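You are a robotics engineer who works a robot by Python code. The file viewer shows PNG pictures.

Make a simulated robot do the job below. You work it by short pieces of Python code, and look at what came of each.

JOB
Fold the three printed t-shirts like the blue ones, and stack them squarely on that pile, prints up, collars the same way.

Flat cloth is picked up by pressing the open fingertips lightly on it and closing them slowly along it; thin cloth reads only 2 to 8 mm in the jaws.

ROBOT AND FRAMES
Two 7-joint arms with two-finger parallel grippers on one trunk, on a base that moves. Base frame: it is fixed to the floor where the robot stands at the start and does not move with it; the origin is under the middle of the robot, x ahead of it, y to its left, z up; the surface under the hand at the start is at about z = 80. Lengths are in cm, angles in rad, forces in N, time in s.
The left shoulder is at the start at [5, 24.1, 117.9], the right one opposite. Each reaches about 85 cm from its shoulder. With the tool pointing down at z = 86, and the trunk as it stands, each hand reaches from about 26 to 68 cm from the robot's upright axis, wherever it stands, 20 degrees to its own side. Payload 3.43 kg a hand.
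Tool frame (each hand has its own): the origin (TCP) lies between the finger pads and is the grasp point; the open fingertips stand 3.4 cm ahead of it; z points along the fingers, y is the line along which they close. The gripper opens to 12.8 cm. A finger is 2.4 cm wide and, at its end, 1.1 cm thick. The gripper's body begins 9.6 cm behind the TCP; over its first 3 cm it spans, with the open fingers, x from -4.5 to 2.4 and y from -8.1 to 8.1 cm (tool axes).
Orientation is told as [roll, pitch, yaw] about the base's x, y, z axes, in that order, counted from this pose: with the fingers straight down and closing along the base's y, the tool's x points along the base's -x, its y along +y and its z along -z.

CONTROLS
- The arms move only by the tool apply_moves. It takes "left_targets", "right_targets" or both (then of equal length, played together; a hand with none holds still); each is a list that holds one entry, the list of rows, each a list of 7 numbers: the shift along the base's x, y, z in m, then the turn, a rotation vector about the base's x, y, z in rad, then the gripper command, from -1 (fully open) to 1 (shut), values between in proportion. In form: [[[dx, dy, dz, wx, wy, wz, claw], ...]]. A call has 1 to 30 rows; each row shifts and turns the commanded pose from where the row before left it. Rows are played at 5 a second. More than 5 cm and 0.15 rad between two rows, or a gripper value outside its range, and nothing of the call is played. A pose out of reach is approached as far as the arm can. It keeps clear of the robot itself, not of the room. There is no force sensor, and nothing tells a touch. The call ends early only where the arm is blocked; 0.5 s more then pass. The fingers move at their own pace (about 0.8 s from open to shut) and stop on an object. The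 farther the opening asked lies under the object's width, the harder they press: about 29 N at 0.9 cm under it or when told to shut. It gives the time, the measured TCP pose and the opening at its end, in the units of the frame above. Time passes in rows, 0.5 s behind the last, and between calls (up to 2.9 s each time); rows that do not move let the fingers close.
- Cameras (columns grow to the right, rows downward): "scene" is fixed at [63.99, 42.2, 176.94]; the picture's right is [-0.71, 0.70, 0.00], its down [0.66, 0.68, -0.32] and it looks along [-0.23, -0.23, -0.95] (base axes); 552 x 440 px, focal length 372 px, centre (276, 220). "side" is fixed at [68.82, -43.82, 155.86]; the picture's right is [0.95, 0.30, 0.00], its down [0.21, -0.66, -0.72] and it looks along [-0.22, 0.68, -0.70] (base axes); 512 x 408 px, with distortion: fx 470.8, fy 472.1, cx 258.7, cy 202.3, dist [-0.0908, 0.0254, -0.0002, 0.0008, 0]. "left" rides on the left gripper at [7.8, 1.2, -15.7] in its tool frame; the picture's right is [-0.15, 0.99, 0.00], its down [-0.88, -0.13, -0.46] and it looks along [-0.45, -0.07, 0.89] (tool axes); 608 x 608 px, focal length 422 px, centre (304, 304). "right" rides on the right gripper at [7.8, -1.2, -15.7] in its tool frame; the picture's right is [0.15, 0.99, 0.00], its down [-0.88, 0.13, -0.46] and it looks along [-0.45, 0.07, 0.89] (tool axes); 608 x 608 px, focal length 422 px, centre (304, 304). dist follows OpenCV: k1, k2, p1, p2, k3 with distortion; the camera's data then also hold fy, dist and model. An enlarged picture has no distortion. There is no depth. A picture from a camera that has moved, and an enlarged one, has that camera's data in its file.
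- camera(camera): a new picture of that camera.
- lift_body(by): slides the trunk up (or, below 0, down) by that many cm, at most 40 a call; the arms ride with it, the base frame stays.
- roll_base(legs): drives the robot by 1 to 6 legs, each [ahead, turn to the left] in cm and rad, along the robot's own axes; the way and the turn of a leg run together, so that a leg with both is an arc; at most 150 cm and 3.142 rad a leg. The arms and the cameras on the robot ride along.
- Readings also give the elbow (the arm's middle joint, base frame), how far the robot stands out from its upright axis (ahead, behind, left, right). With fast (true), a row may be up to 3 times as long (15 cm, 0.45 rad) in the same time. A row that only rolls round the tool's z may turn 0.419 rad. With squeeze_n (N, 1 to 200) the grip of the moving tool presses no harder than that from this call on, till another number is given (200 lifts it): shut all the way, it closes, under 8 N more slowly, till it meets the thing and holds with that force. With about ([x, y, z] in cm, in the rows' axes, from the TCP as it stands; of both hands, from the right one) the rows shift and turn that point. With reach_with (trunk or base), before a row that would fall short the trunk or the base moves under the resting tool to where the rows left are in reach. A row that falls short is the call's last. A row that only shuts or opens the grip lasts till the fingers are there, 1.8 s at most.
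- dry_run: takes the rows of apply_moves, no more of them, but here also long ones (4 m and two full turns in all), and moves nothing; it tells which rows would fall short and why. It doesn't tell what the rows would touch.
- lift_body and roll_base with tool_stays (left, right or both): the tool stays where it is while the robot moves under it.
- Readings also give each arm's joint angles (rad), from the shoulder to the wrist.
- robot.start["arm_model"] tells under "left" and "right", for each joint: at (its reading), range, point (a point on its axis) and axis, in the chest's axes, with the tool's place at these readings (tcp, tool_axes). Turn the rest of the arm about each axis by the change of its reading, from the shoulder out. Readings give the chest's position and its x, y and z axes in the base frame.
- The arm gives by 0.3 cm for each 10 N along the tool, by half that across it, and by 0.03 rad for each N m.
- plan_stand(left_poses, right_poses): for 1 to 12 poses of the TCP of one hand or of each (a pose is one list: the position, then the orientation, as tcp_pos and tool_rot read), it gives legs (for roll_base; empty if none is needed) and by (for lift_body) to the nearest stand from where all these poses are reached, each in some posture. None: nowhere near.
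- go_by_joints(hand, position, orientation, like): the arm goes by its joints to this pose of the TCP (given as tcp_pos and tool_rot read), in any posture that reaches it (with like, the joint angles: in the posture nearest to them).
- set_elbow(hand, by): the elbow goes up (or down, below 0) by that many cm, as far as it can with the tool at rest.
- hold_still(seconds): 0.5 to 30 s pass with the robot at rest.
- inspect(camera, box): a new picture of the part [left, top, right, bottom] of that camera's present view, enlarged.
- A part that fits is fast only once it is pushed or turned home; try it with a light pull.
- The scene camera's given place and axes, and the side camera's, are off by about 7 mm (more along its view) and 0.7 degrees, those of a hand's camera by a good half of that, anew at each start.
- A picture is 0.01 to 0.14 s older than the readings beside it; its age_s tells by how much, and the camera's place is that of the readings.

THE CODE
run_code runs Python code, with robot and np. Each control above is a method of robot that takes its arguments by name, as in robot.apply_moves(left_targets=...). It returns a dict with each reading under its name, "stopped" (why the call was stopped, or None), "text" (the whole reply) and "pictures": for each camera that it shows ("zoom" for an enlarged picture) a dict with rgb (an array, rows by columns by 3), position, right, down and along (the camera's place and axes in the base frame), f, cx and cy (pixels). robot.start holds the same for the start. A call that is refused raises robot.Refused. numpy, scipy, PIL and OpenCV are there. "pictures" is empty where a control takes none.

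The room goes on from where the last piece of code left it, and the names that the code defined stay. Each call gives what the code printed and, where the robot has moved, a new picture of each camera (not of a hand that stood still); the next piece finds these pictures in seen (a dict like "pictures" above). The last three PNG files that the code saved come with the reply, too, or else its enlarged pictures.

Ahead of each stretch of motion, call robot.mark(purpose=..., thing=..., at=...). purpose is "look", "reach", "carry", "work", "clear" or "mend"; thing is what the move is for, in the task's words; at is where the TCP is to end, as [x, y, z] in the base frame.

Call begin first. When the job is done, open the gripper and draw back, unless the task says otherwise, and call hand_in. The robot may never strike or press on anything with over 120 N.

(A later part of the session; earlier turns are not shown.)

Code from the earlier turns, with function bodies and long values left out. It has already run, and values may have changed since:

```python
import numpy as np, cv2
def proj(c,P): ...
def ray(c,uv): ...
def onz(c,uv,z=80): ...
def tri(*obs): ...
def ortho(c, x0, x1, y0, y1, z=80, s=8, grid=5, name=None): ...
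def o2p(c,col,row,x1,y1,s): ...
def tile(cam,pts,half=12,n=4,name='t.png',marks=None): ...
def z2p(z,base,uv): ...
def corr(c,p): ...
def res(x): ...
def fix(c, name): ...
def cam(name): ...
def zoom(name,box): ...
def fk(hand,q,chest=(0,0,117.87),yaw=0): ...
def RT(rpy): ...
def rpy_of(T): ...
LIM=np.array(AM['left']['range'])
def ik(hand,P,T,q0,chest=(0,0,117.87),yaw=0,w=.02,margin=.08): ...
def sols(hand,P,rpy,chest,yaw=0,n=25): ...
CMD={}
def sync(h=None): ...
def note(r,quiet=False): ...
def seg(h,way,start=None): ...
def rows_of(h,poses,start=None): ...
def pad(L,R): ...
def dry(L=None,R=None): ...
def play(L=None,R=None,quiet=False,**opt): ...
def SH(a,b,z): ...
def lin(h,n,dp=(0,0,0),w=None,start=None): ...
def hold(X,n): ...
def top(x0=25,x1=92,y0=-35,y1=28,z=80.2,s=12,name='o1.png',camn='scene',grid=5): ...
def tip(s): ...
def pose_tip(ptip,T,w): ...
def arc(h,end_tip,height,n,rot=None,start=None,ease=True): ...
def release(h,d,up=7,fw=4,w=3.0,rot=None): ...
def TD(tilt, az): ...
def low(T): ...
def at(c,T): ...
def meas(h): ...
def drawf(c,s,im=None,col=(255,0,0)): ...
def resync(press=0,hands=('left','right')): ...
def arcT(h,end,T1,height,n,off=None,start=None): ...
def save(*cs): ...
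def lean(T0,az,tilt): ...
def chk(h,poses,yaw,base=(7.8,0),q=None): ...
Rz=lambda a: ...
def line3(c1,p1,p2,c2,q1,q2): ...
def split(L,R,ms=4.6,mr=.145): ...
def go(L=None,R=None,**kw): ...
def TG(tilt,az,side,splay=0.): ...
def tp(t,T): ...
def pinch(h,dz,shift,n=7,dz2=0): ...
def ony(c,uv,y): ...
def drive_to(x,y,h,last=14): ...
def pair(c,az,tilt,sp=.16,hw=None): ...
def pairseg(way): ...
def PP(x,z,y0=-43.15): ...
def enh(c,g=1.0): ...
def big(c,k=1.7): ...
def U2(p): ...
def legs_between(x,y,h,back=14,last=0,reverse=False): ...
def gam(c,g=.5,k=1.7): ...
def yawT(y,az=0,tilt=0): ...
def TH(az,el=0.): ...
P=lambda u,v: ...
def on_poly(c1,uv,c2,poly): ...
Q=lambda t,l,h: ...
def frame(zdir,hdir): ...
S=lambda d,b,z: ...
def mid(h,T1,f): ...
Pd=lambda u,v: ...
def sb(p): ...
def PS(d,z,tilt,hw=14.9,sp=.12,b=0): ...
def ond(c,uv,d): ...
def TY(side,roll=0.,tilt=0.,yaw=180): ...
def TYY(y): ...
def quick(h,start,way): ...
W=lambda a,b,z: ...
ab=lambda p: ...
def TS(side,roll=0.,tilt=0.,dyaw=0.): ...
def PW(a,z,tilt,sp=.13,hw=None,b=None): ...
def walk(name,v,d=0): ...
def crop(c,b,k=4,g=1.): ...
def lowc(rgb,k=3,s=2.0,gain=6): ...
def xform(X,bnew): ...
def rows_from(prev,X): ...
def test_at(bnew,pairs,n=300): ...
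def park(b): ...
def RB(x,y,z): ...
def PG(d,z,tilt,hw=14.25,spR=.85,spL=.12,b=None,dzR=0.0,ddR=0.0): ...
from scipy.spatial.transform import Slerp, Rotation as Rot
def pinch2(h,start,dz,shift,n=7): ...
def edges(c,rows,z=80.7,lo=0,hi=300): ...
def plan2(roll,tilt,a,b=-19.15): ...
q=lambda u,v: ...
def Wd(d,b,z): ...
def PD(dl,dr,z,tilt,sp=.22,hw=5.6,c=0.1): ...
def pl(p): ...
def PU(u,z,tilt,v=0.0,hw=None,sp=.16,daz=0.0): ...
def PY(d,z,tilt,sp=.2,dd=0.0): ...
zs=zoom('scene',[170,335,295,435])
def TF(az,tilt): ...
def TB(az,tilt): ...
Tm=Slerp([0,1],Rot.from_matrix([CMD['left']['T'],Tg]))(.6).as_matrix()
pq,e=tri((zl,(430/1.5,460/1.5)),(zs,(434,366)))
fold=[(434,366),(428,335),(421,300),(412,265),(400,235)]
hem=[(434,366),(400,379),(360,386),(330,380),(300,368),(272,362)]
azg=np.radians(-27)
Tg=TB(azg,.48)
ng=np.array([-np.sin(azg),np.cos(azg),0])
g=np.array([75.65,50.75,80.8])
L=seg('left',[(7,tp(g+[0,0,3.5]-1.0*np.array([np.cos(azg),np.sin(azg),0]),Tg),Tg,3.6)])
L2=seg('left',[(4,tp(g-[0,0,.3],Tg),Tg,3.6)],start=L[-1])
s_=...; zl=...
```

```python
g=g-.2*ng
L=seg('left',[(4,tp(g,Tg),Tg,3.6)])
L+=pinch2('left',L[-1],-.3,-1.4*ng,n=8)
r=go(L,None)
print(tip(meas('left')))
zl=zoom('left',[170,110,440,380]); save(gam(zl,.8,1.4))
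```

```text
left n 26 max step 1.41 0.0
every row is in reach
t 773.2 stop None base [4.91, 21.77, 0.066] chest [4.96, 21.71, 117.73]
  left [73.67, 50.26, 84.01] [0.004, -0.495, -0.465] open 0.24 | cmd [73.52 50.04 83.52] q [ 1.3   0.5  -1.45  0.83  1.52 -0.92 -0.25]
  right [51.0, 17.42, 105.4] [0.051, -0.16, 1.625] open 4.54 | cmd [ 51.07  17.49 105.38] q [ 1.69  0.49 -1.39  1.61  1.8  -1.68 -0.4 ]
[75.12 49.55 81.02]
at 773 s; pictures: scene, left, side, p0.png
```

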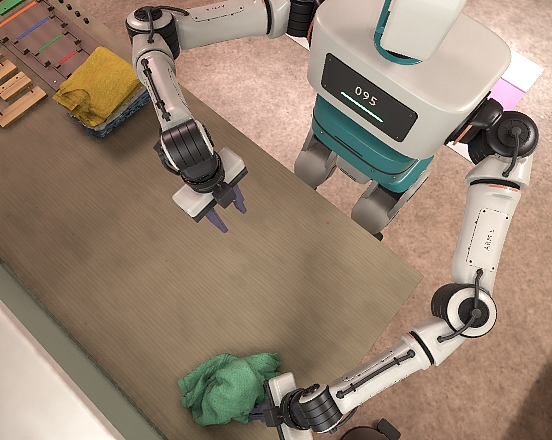

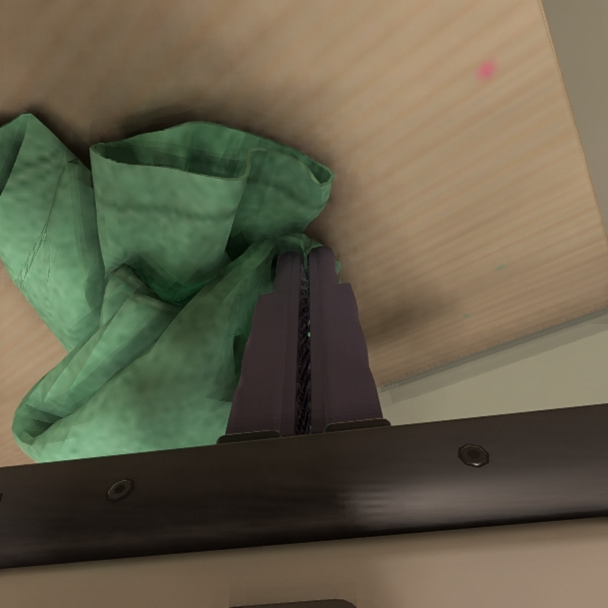

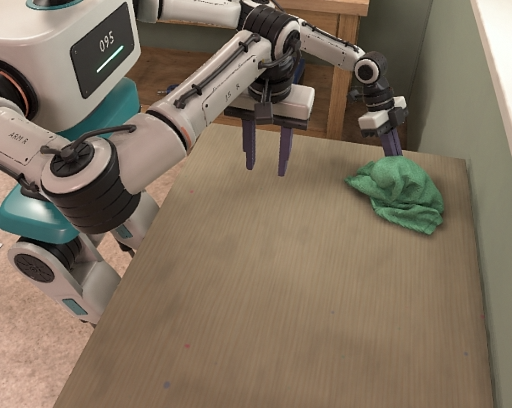

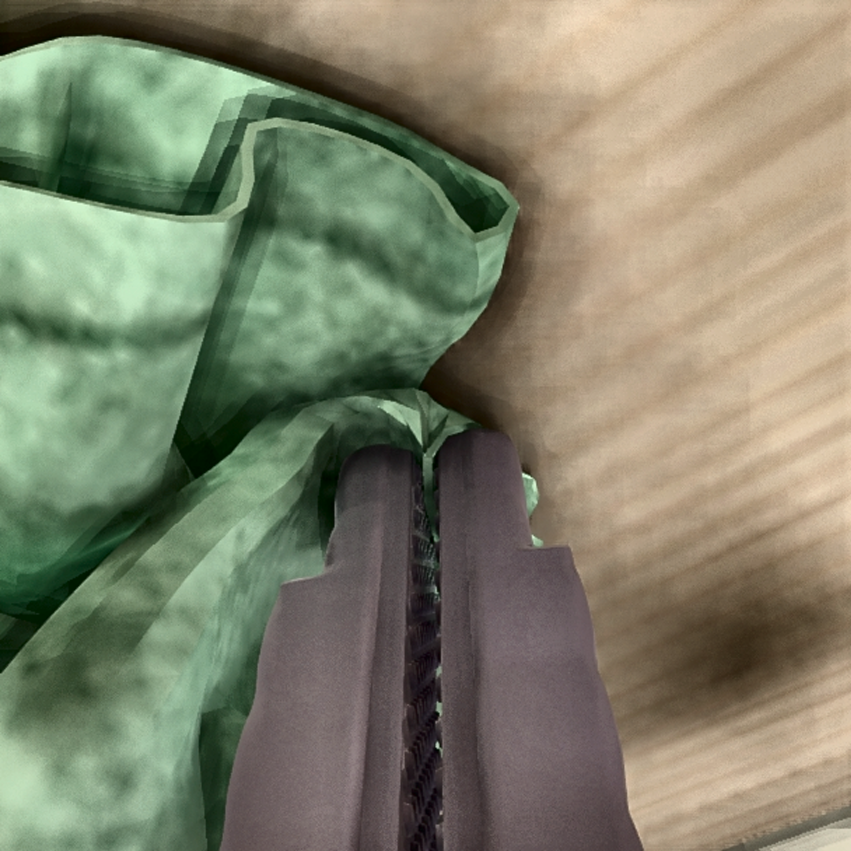

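```python
resync(hands=('left',)); CMD['left']['w']=0
robot.mark(purpose='carry',thing='green t-shirt, lift by its hem',at=[50,35,135])
t0=tip(CMD['left'])
L=seg('left',[(7,tp(t0+np.array([-2.5,-1.5,9]),Tg),Tg,0)])
r=go(L,None)
zl=zoom('left',[200,140,420,360]); cd=cam('side'); u=proj(cd,tip(meas('left'))); zd=zoom('side',[u[0]-45,u[1]-25,u[0]+45,u[1]+50])
save(gam(zl,.8,1.4),gam(zd,.8,1.7))
```

```text
left n 7 max step 1.35 0.002
every row is in reach
t 775.0 stop None base [4.9, 21.77, 0.066] chest [5.03, 21.81, 117.76]
  left [71.06, 48.84, 92.46] [-0.006, -0.467, -0.479] open 0.24 | cmd [71.22 48.76 93.03] q [ 1.44  0.62 -1.47  1.11  1.49 -1.08 -0.06]
  right [51.16, 17.45, 105.42] [0.051, -0.158, 1.625] open 4.54 | cmd [ 51.07  17.49 105.38] q [ 1.69  0.49 -1.39  1.61  1.8  -1.67 -0.4 ]
at 775 s; pictures: scene, left, side, p0.png, p1.png
```

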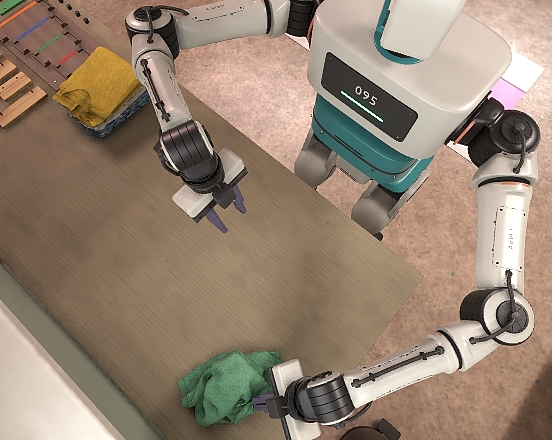

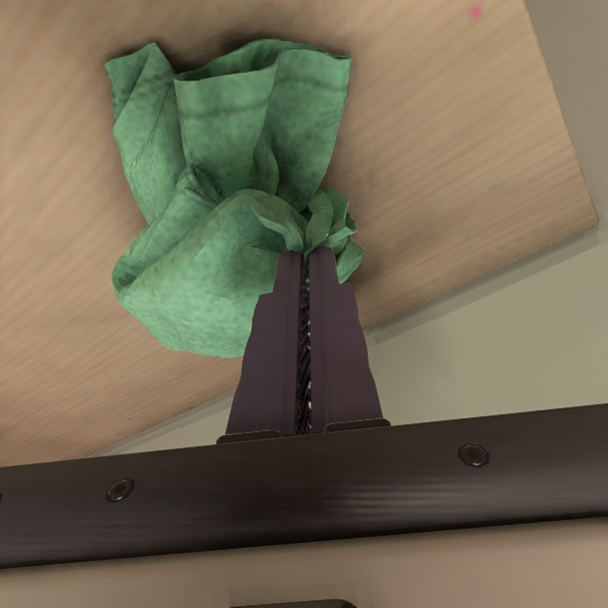

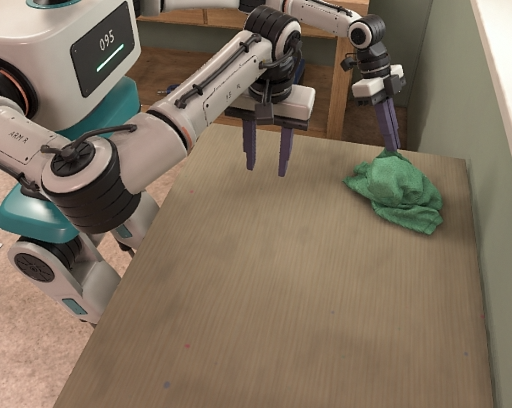

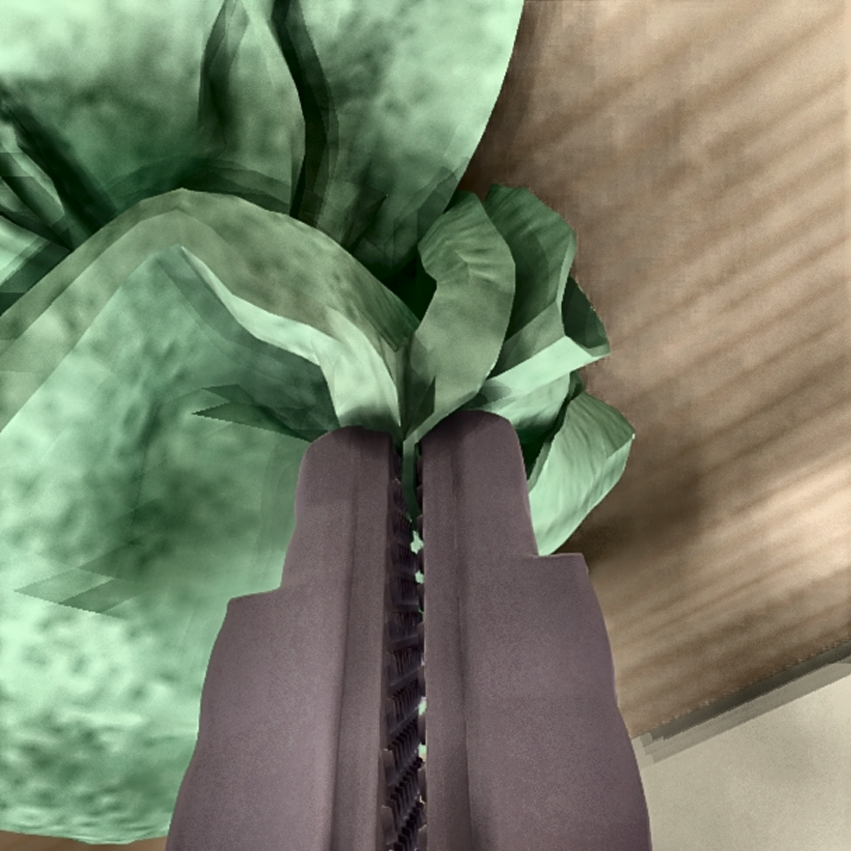

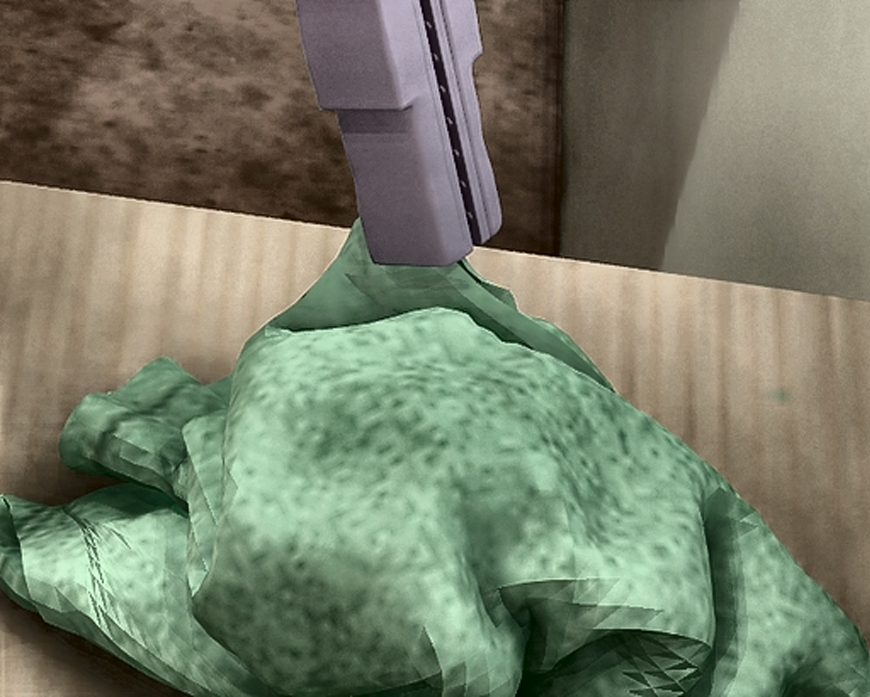

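```python
resync(hands=('right',))
Te=TB(np.radians(-105),.35)
Tm1=Slerp([0,1],Rot.from_matrix([Tg,Te]))([.3,.7]).as_matrix()
L=seg('left',[(7,tp([66,45,105],Tm1[0]),Tm1[0],0),(8,tp([56,38,124],Tm1[1]),Tm1[1],0),(7,tp([51,33,135],Te),Te,0)])
TRr=TG(.3,.073,-1,.8)
R=seg('right',[(18,tp([44,10,117],TRr),TRr,4.0)])
if dry(*split(L,R)):
    r=go(L,R)
    r=robot.hold_still(seconds=1.5); note(r,True)
    save(big(cam('scene')),big(cam('side')),big(cam('right')))
```

```text
left n 22 max step 3.01 0.068
right n 22 max step 1.04 0.041
left hand would fall short: row 21, 22 (row 21: joint 5, 6 at its end (1 is at the shoulder); short by 1.3 cm and 0.052 rad; the last pose is in reach with the trunk moved by 5.0 cm; with reach_with the robot looks for a place from which the rows are in reach)
at 775 s; pictures: scene, side
```

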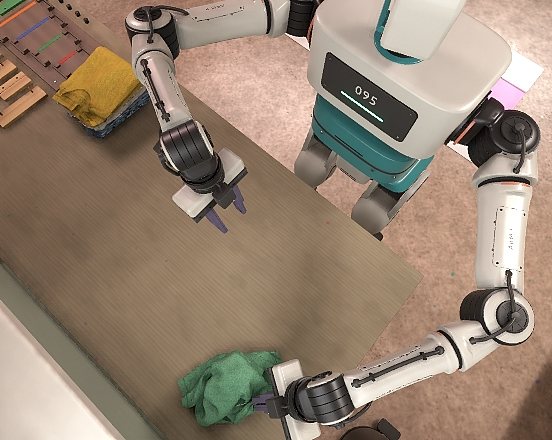

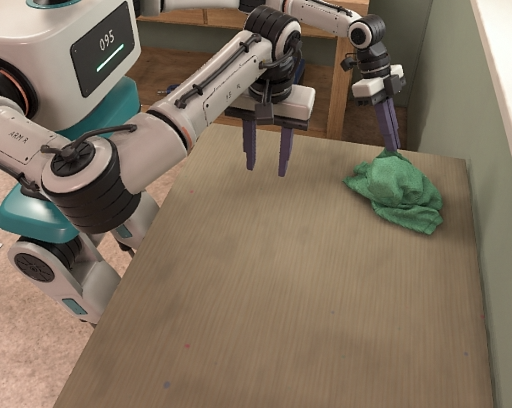

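```python
Te=TG(.4,-.12,1,.45)
Tm1=Slerp([0,1],Rot.from_matrix([Tg,Te]))([.3,.7]).as_matrix()
L=seg('left',[(7,tp([67,44,105],Tm1[0]),Tm1[0],0),(8,tp([57,35,123],Tm1[1]),Tm1[1],0),(8,tp([50,27,134],Te),Te,0)])
R=seg('right',[(18,tp([44,4,117],TRr),TRr,4.0)])
if dry(*split(L,R)):
    r=go(L,R)
    save(big(cam('scene')),big(cam('side')),big(cam('right')))
```

```text
left n 23 max step 2.99 0.064
right n 23 max step 1.25 0.041
every row is in reach
left n 23 max step 2.99 0.064
right n 23 max step 1.25 0.041
every row is in reach
t 780.3 stop None base [4.91, 21.77, 0.066] chest [5.04, 21.8, 117.8]
  left [48.88, 28.53, 136.25] [0.433, -0.401, -1.872] open 0.24 | cmd [ 48.99  28.61 136.82] q [ 2.14  0.39 -1.08  1.3   1.94 -1.76 -0.66]
  right [43.47, 1.5, 119.26] [-0.424, -0.757, 1.945] open 4.0 | cmd [ 43.48   1.52 119.26] q [ 1.52  1.42 -0.91  2.03  2.31 -1.39 -0.93]
at 781 s; pictures: scene, right, left, side, p0.png, p1.png, p2.png
```

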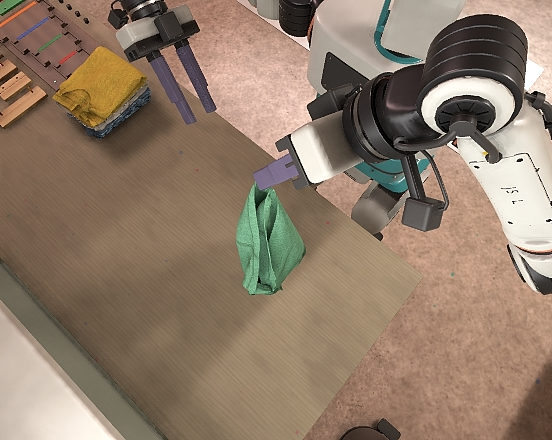

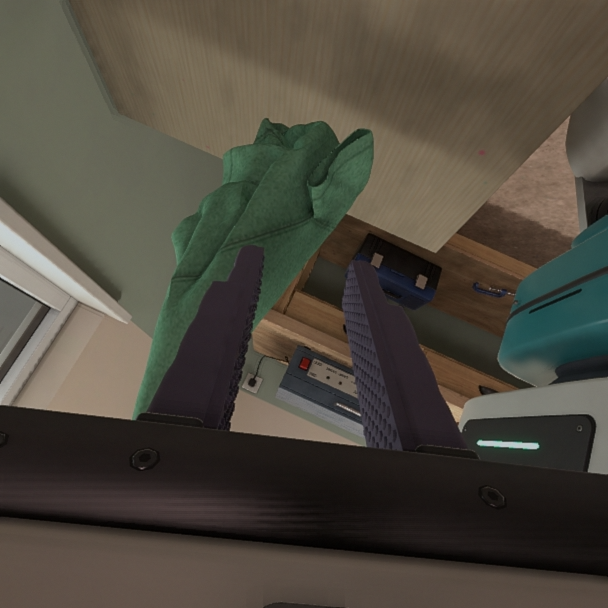

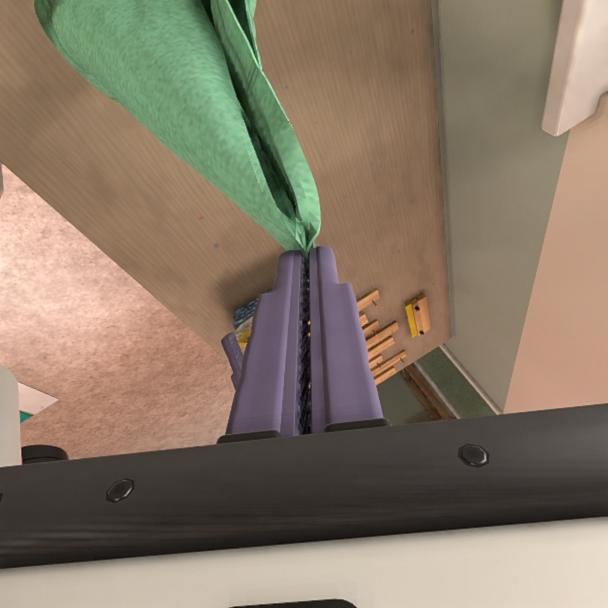

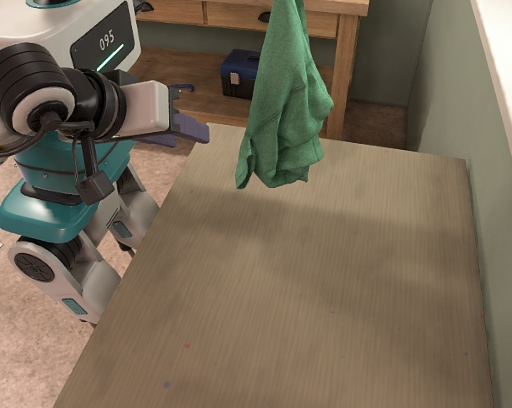

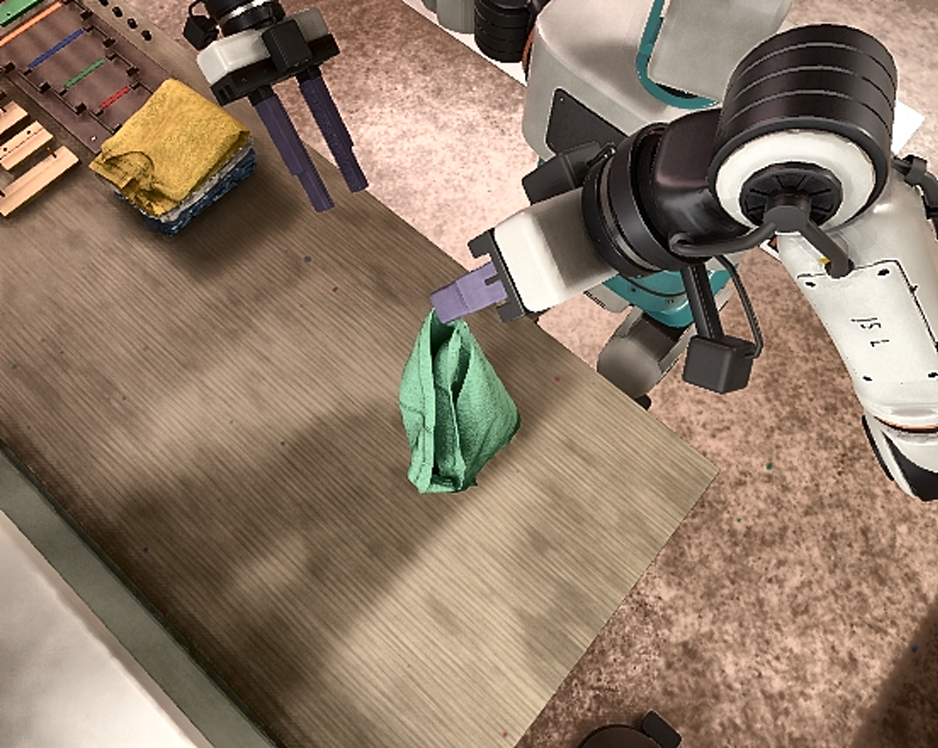

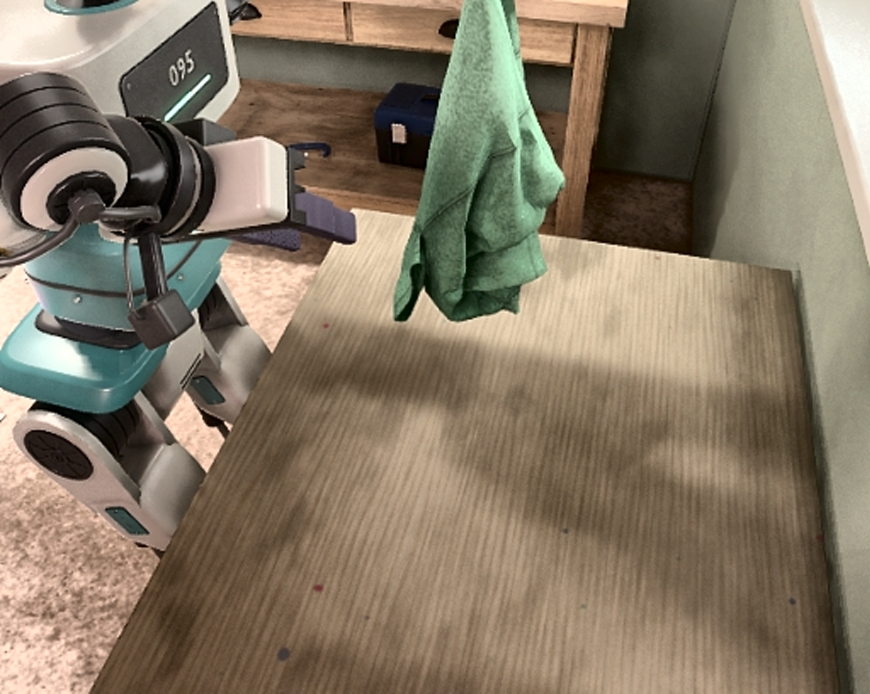

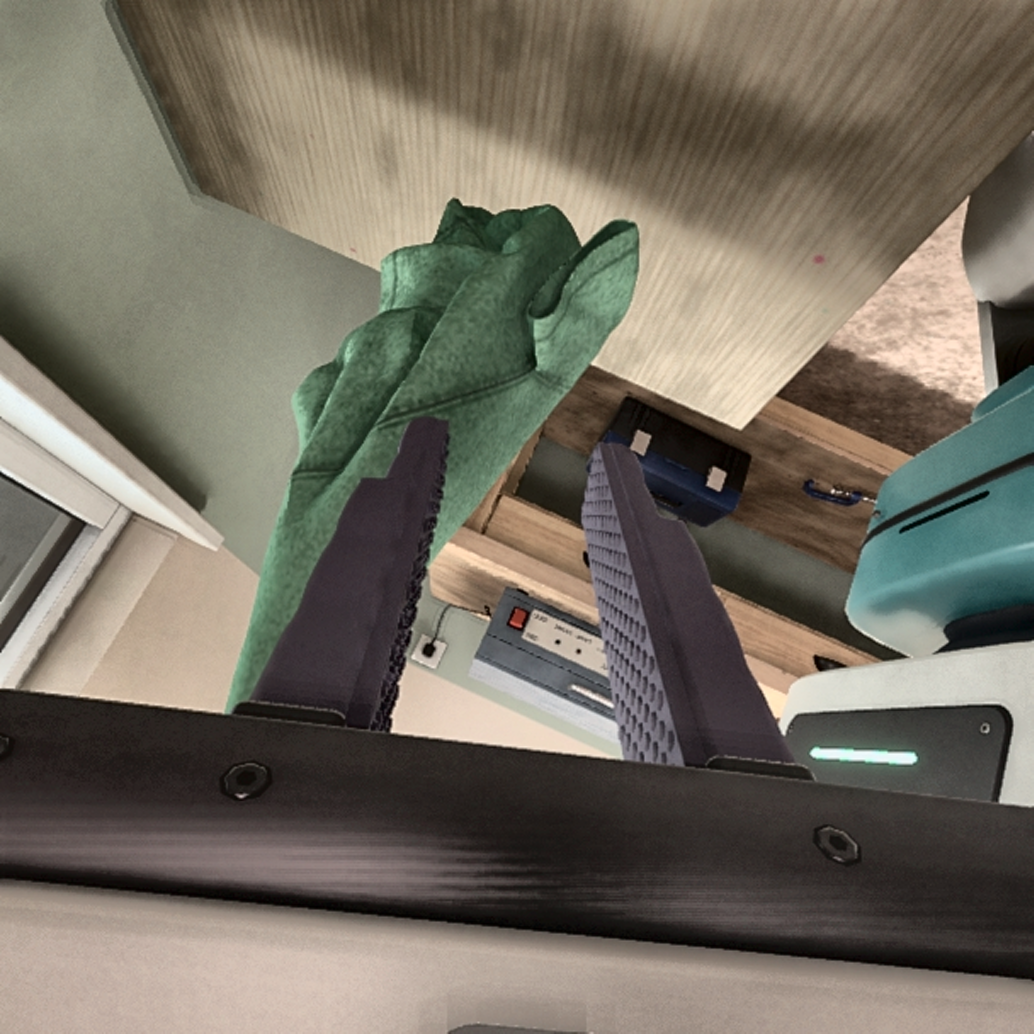

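```python
r=robot.hold_still(seconds=2.0); note(r,True)
zs=zoom('scene',[210,175,330,305]); zd=zoom('side',[200,0,370,200]); zl=zoom('left',[120,0,400,280])
save(gam(zs,.9,2),gam(zd,.8,2),gam(zl,.9,1.4))
```

```text
at 784 s; pictures: scene, side, p0.png, p1.png, p2.png
```

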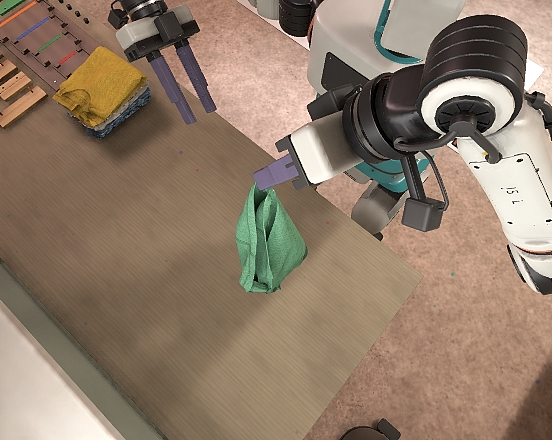

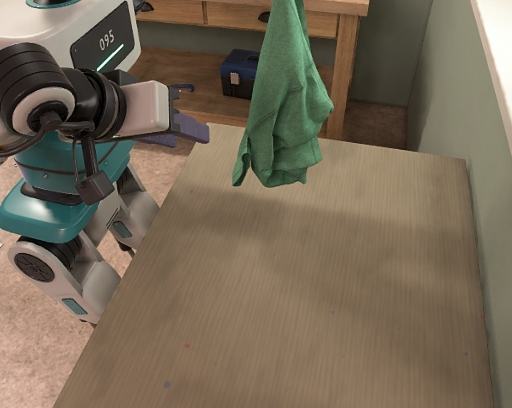

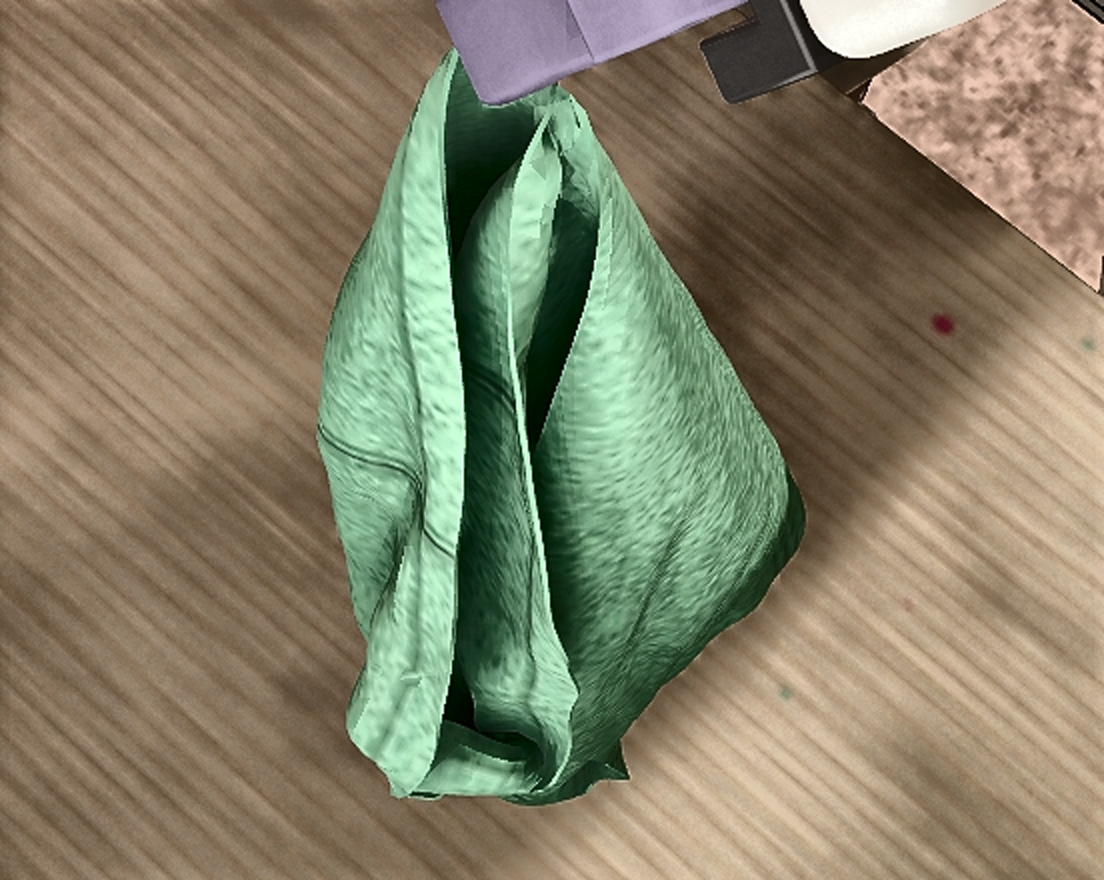

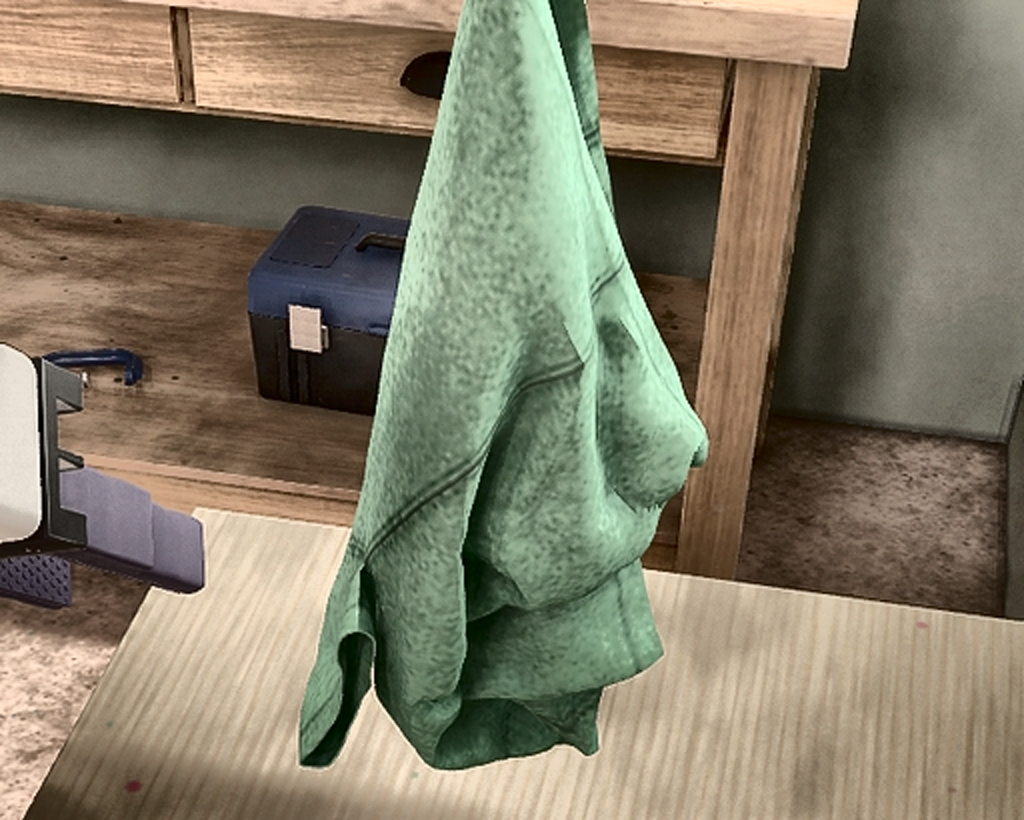

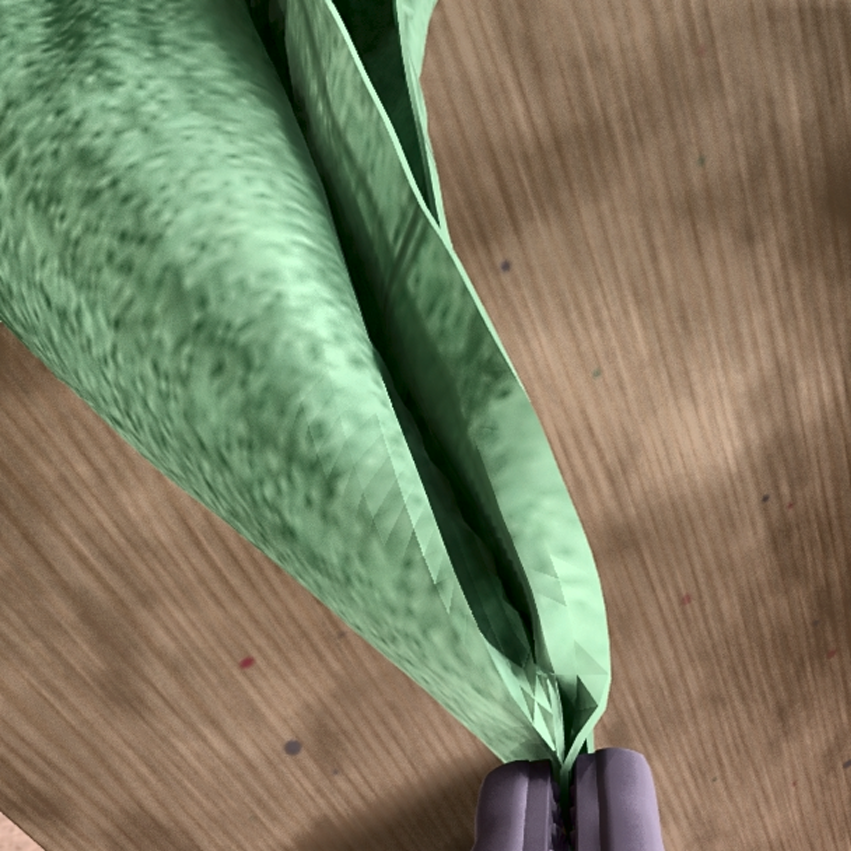

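```python
zs2=zoom('scene',[262,225,322,295]); zr=zoom('right',[160,100,390,330]); zl2=zoom('left',[20,0,200,150])
save(gam(zs2,.7,1.8),gam(zr,.6,1.6),gam(zl2,.8,1.4))
print(LIM)
```

```text
[[-1.15  2.97]
 [-0.4   2.57]
 [-2.57  2.57]
 [ 0.03  2.51]
 [-2.86  2.86]
 [-2.01  2.01]
 [-3.    3.  ]]
at 786 s; pictures: p0.png, p1.png, p2.png
```

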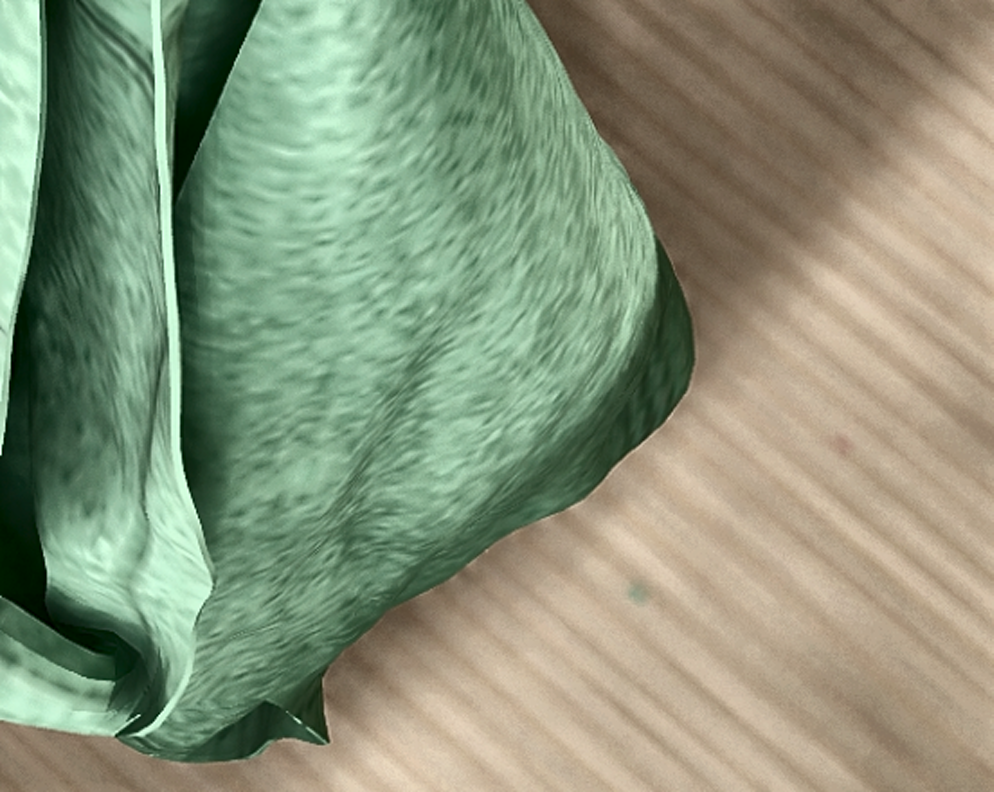

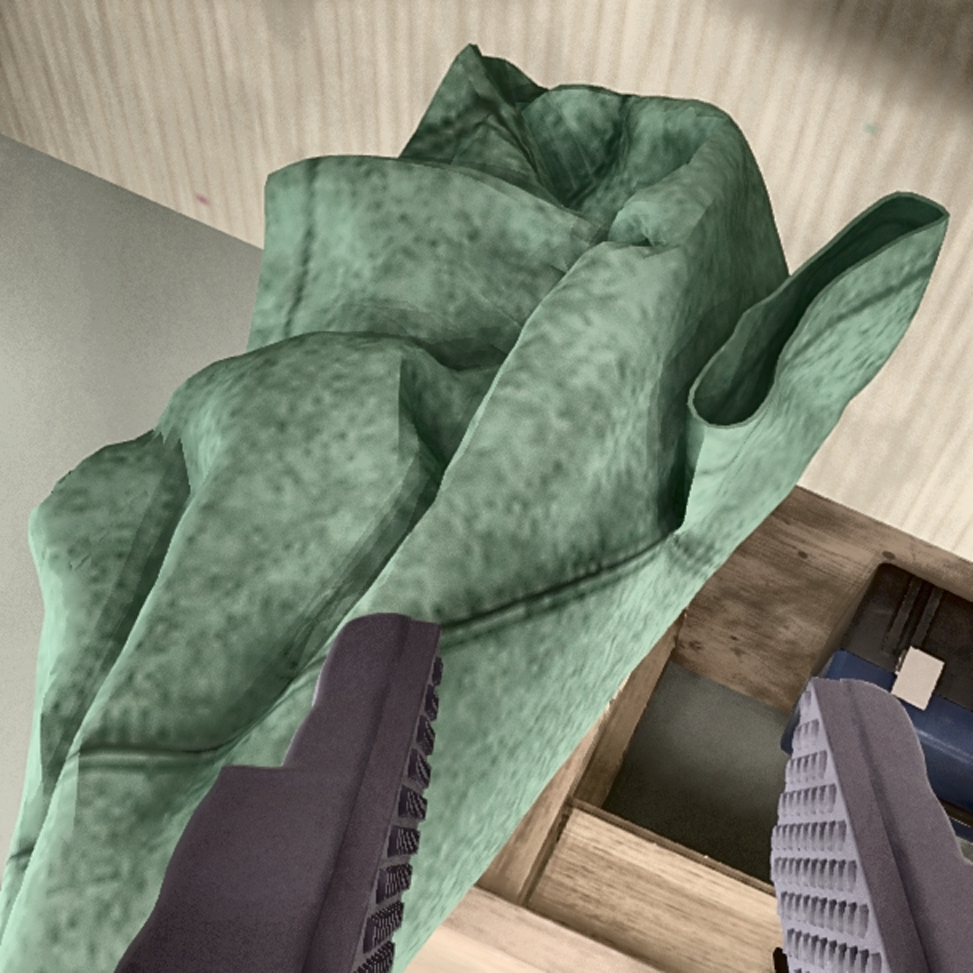

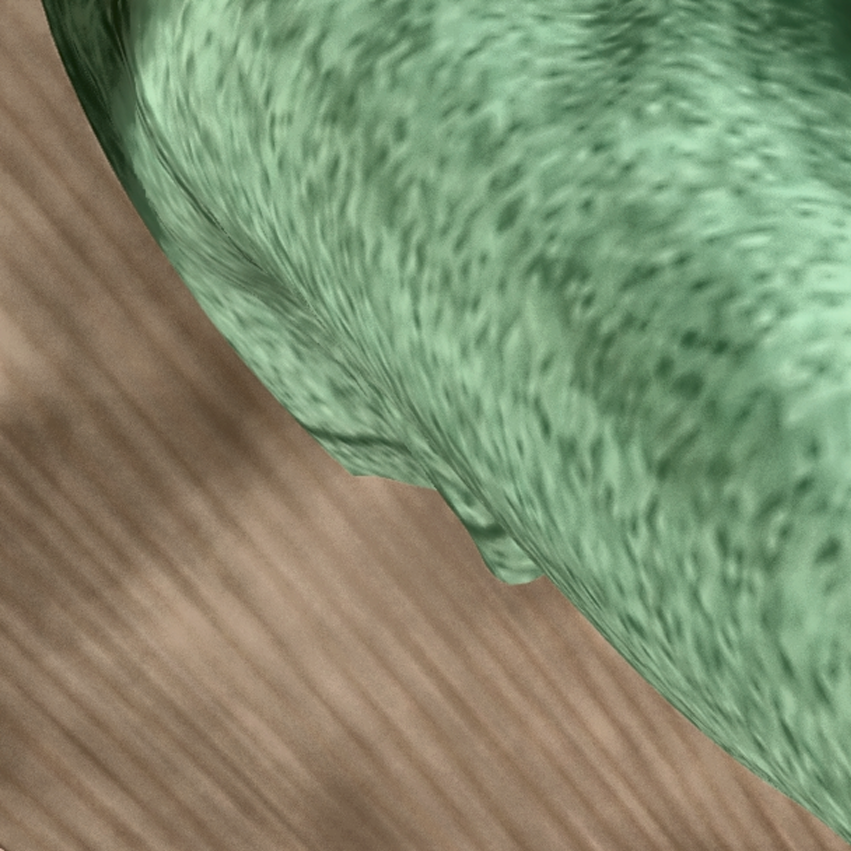

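```python
h2=lambda u,v:(u/2,v/2)
print('tip',tip(meas('left')))
s1,e=tri((zs,h2(452,556)),(zd,h2(622,266))); print('seam near',s1,e)
print(tri((zs,h2(452,556)),(zr,(6/1.6,862/1.6))))
s2,e=tri((zs,h2(515,410)),(zl,(422/1.4,210/1.4))); print('seam far',s2,e, proj(zd,s2)*2)
print('armpit',tri((zd,h2(365,562)),(zr,(680/1.6,531/1.6))))
print('cuff',tri((zd,h2(302,765)),(zr,(947/1.6,213/1.6))))
print('hem low',tri((zd,h2(662,655)),(zr,(268/1.6,176/1.6))))
print('point',tri((zd,h2(595,755)),(zr,(472/1.6,45/1.6))), tri((zd,h2(595,755)),(zs,h2(628,778))))
print('bulge',tri((zd,h2(707,445)),(zr,(30/1.6,515/1.6))))
print('far ridge', tri((zs,h2(800,500)),(zl2,(135/1.4,100/1.4))))
```

```text
tip [ 49.9   26.98 133.39]
seam near [ 55.21  30.18 116.69] [0.03, 0.03]
(array([ 55.56,  30.09, 116.71]), [0.39, 0.39])
seam far [ 53.15  30.67 122.66] [0.83, 0.83] [586.1  116.39]
armpit (array([ 44.48,  27.14, 101.39]), [0.24, 0.24])
cuff (array([41.72, 24.76, 90.03]), [0.58, 0.58])
hem low (array([59.03, 29.8 , 96.36]), [0.44, 0.44])
point (array([56.09, 30.01, 89.01]), [0.29, 0.29]) (array([53.55, 34.45, 85.56]), [1.74, 1.74])
bulge (array([ 59.88,  30.36, 108.3 ]), [0.35, 0.35])
far ridge (array([ 43.6 ,  32.79, 100.52]), [0.47, 0.47])
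at 786 s; pictures: none, as the robot has not moved
```

```python
resync(); CMD['left']['w']=0
T0=CMD['left']['T']; t0=tip(CMD['left'])
def swing(T,znew):
    z=T[:,2]; znew=np.array(znew,float)/np.linalg.norm(znew); a=np.cross(z,znew); s=np.linalg.norm(a)
    return (Rot.from_rotvec(a/s*np.arctan2(s,z@znew)).as_matrix() if s>1e-9 else np.eye(3))@T
def zdir(azdeg,tilt): a=np.radians(azdeg); return np.array([np.sin(tilt)*np.cos(a),np.sin(tilt)*np.sin(a),-np.cos(tilt)])
def spin(h,t1,z1,ang,n):
    T0=CMD[h]['T']; t0=tip(CMD[h]); out=[]
    for i in range(1,n+1):
        t=i/n; f=0.6*(0.5-0.5*np.cos(np.pi*t))+.4*t
        T=swing(T0,T0[:,2]*(1-f)+np.array(z1)*f)@Rot.from_rotvec([0,0,-ang*f]).as_matrix()
        out.append(dict(p=tp(t0+(np.array(t1)-t0)*f,T),T=T,w=CMD[h]['w']))
    return out
L=spin('left',[55,27,130],zdir(-35,.42),np.radians(170),28)
print(L[-1]['T'].round(2))
R=seg('right',[(20,tp([42,10,121],TH(50,.25)),TH(50,.25),3.2)])
print(dry(*split(L,R)))
```

```text
[[-0.35 -0.87  0.33]
 [-0.93  0.28 -0.23]
 [ 0.11 -0.39 -0.91]]
left n 28 max step 0.28 0.143
right n 28 max step 0.37 0.045
right hand would fall short: row 17, 18, 19, 20 (row 17: joint 4 at its end (1 is at the shoulder); short by 0.5 cm and 0.052 rad; the last pose is in reach with the trunk moved by -10.0 cm; with reach_with the robot looks for a place from which the rows are in reach)
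False
at 786 s; pictures: scene, side
```

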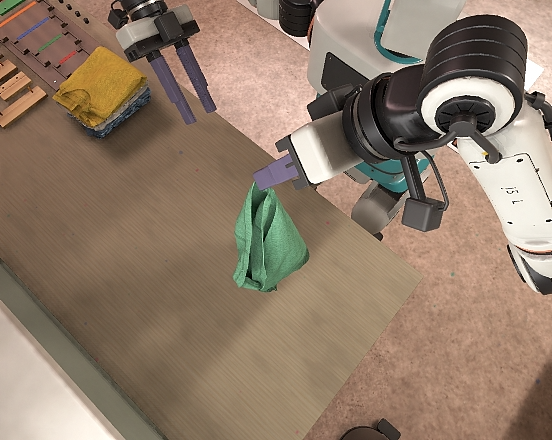

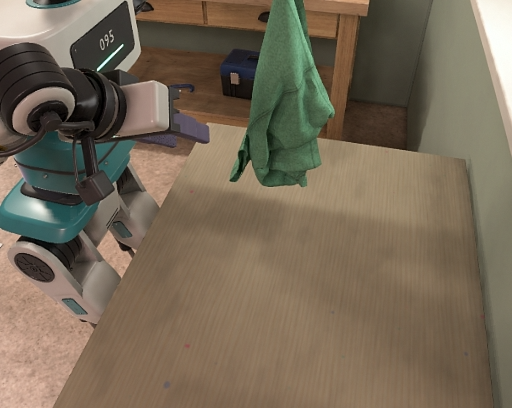

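```python
L=spin('left',[57.5,27,130],zdir(-35,.45),np.radians(170),28)
R=seg('right',[(20,tp([47,9,121],TH(62,.3)),TH(62,.3),3.2)])
robot.mark(purpose='work',thing='green t-shirt, turn its hem to the right hand',at=[float(v) for v in L[-1]['p']])
if dry(*split(L,R)):
    r=go(L,R)
    save(big(cam('scene')),big(cam('side')),gam(cam('right'),.7))
```

```text
left n 28 max step 0.39 0.142
right n 28 max step 0.29 0.037
every row is in reach
left n 28 max step 0.39 0.142
right n 28 max step 0.29 0.037
every row is in reach
t 792.1 stop None base [4.91, 21.77, 0.066] chest [5.0, 21.83, 117.72]
  left [56.23, 27.87, 132.99] [-0.441, 0.113, 1.203] open 0.24 | cmd [ 56.29  27.85 133.06] q [ 2.31  0.23 -1.53  1.03  2.01 -1.65  2.09]
  right [45.48, 6.02, 122.08] [-0.003, -1.273, 1.084] open 3.2 | cmd [ 45.48   6.13 122.  ] q [ 1.4   1.62 -0.95  2.31  2.32 -0.68 -0.42]
at 792 s; pictures: scene, right, left, side, p0.png, p1.png, p2.png
```

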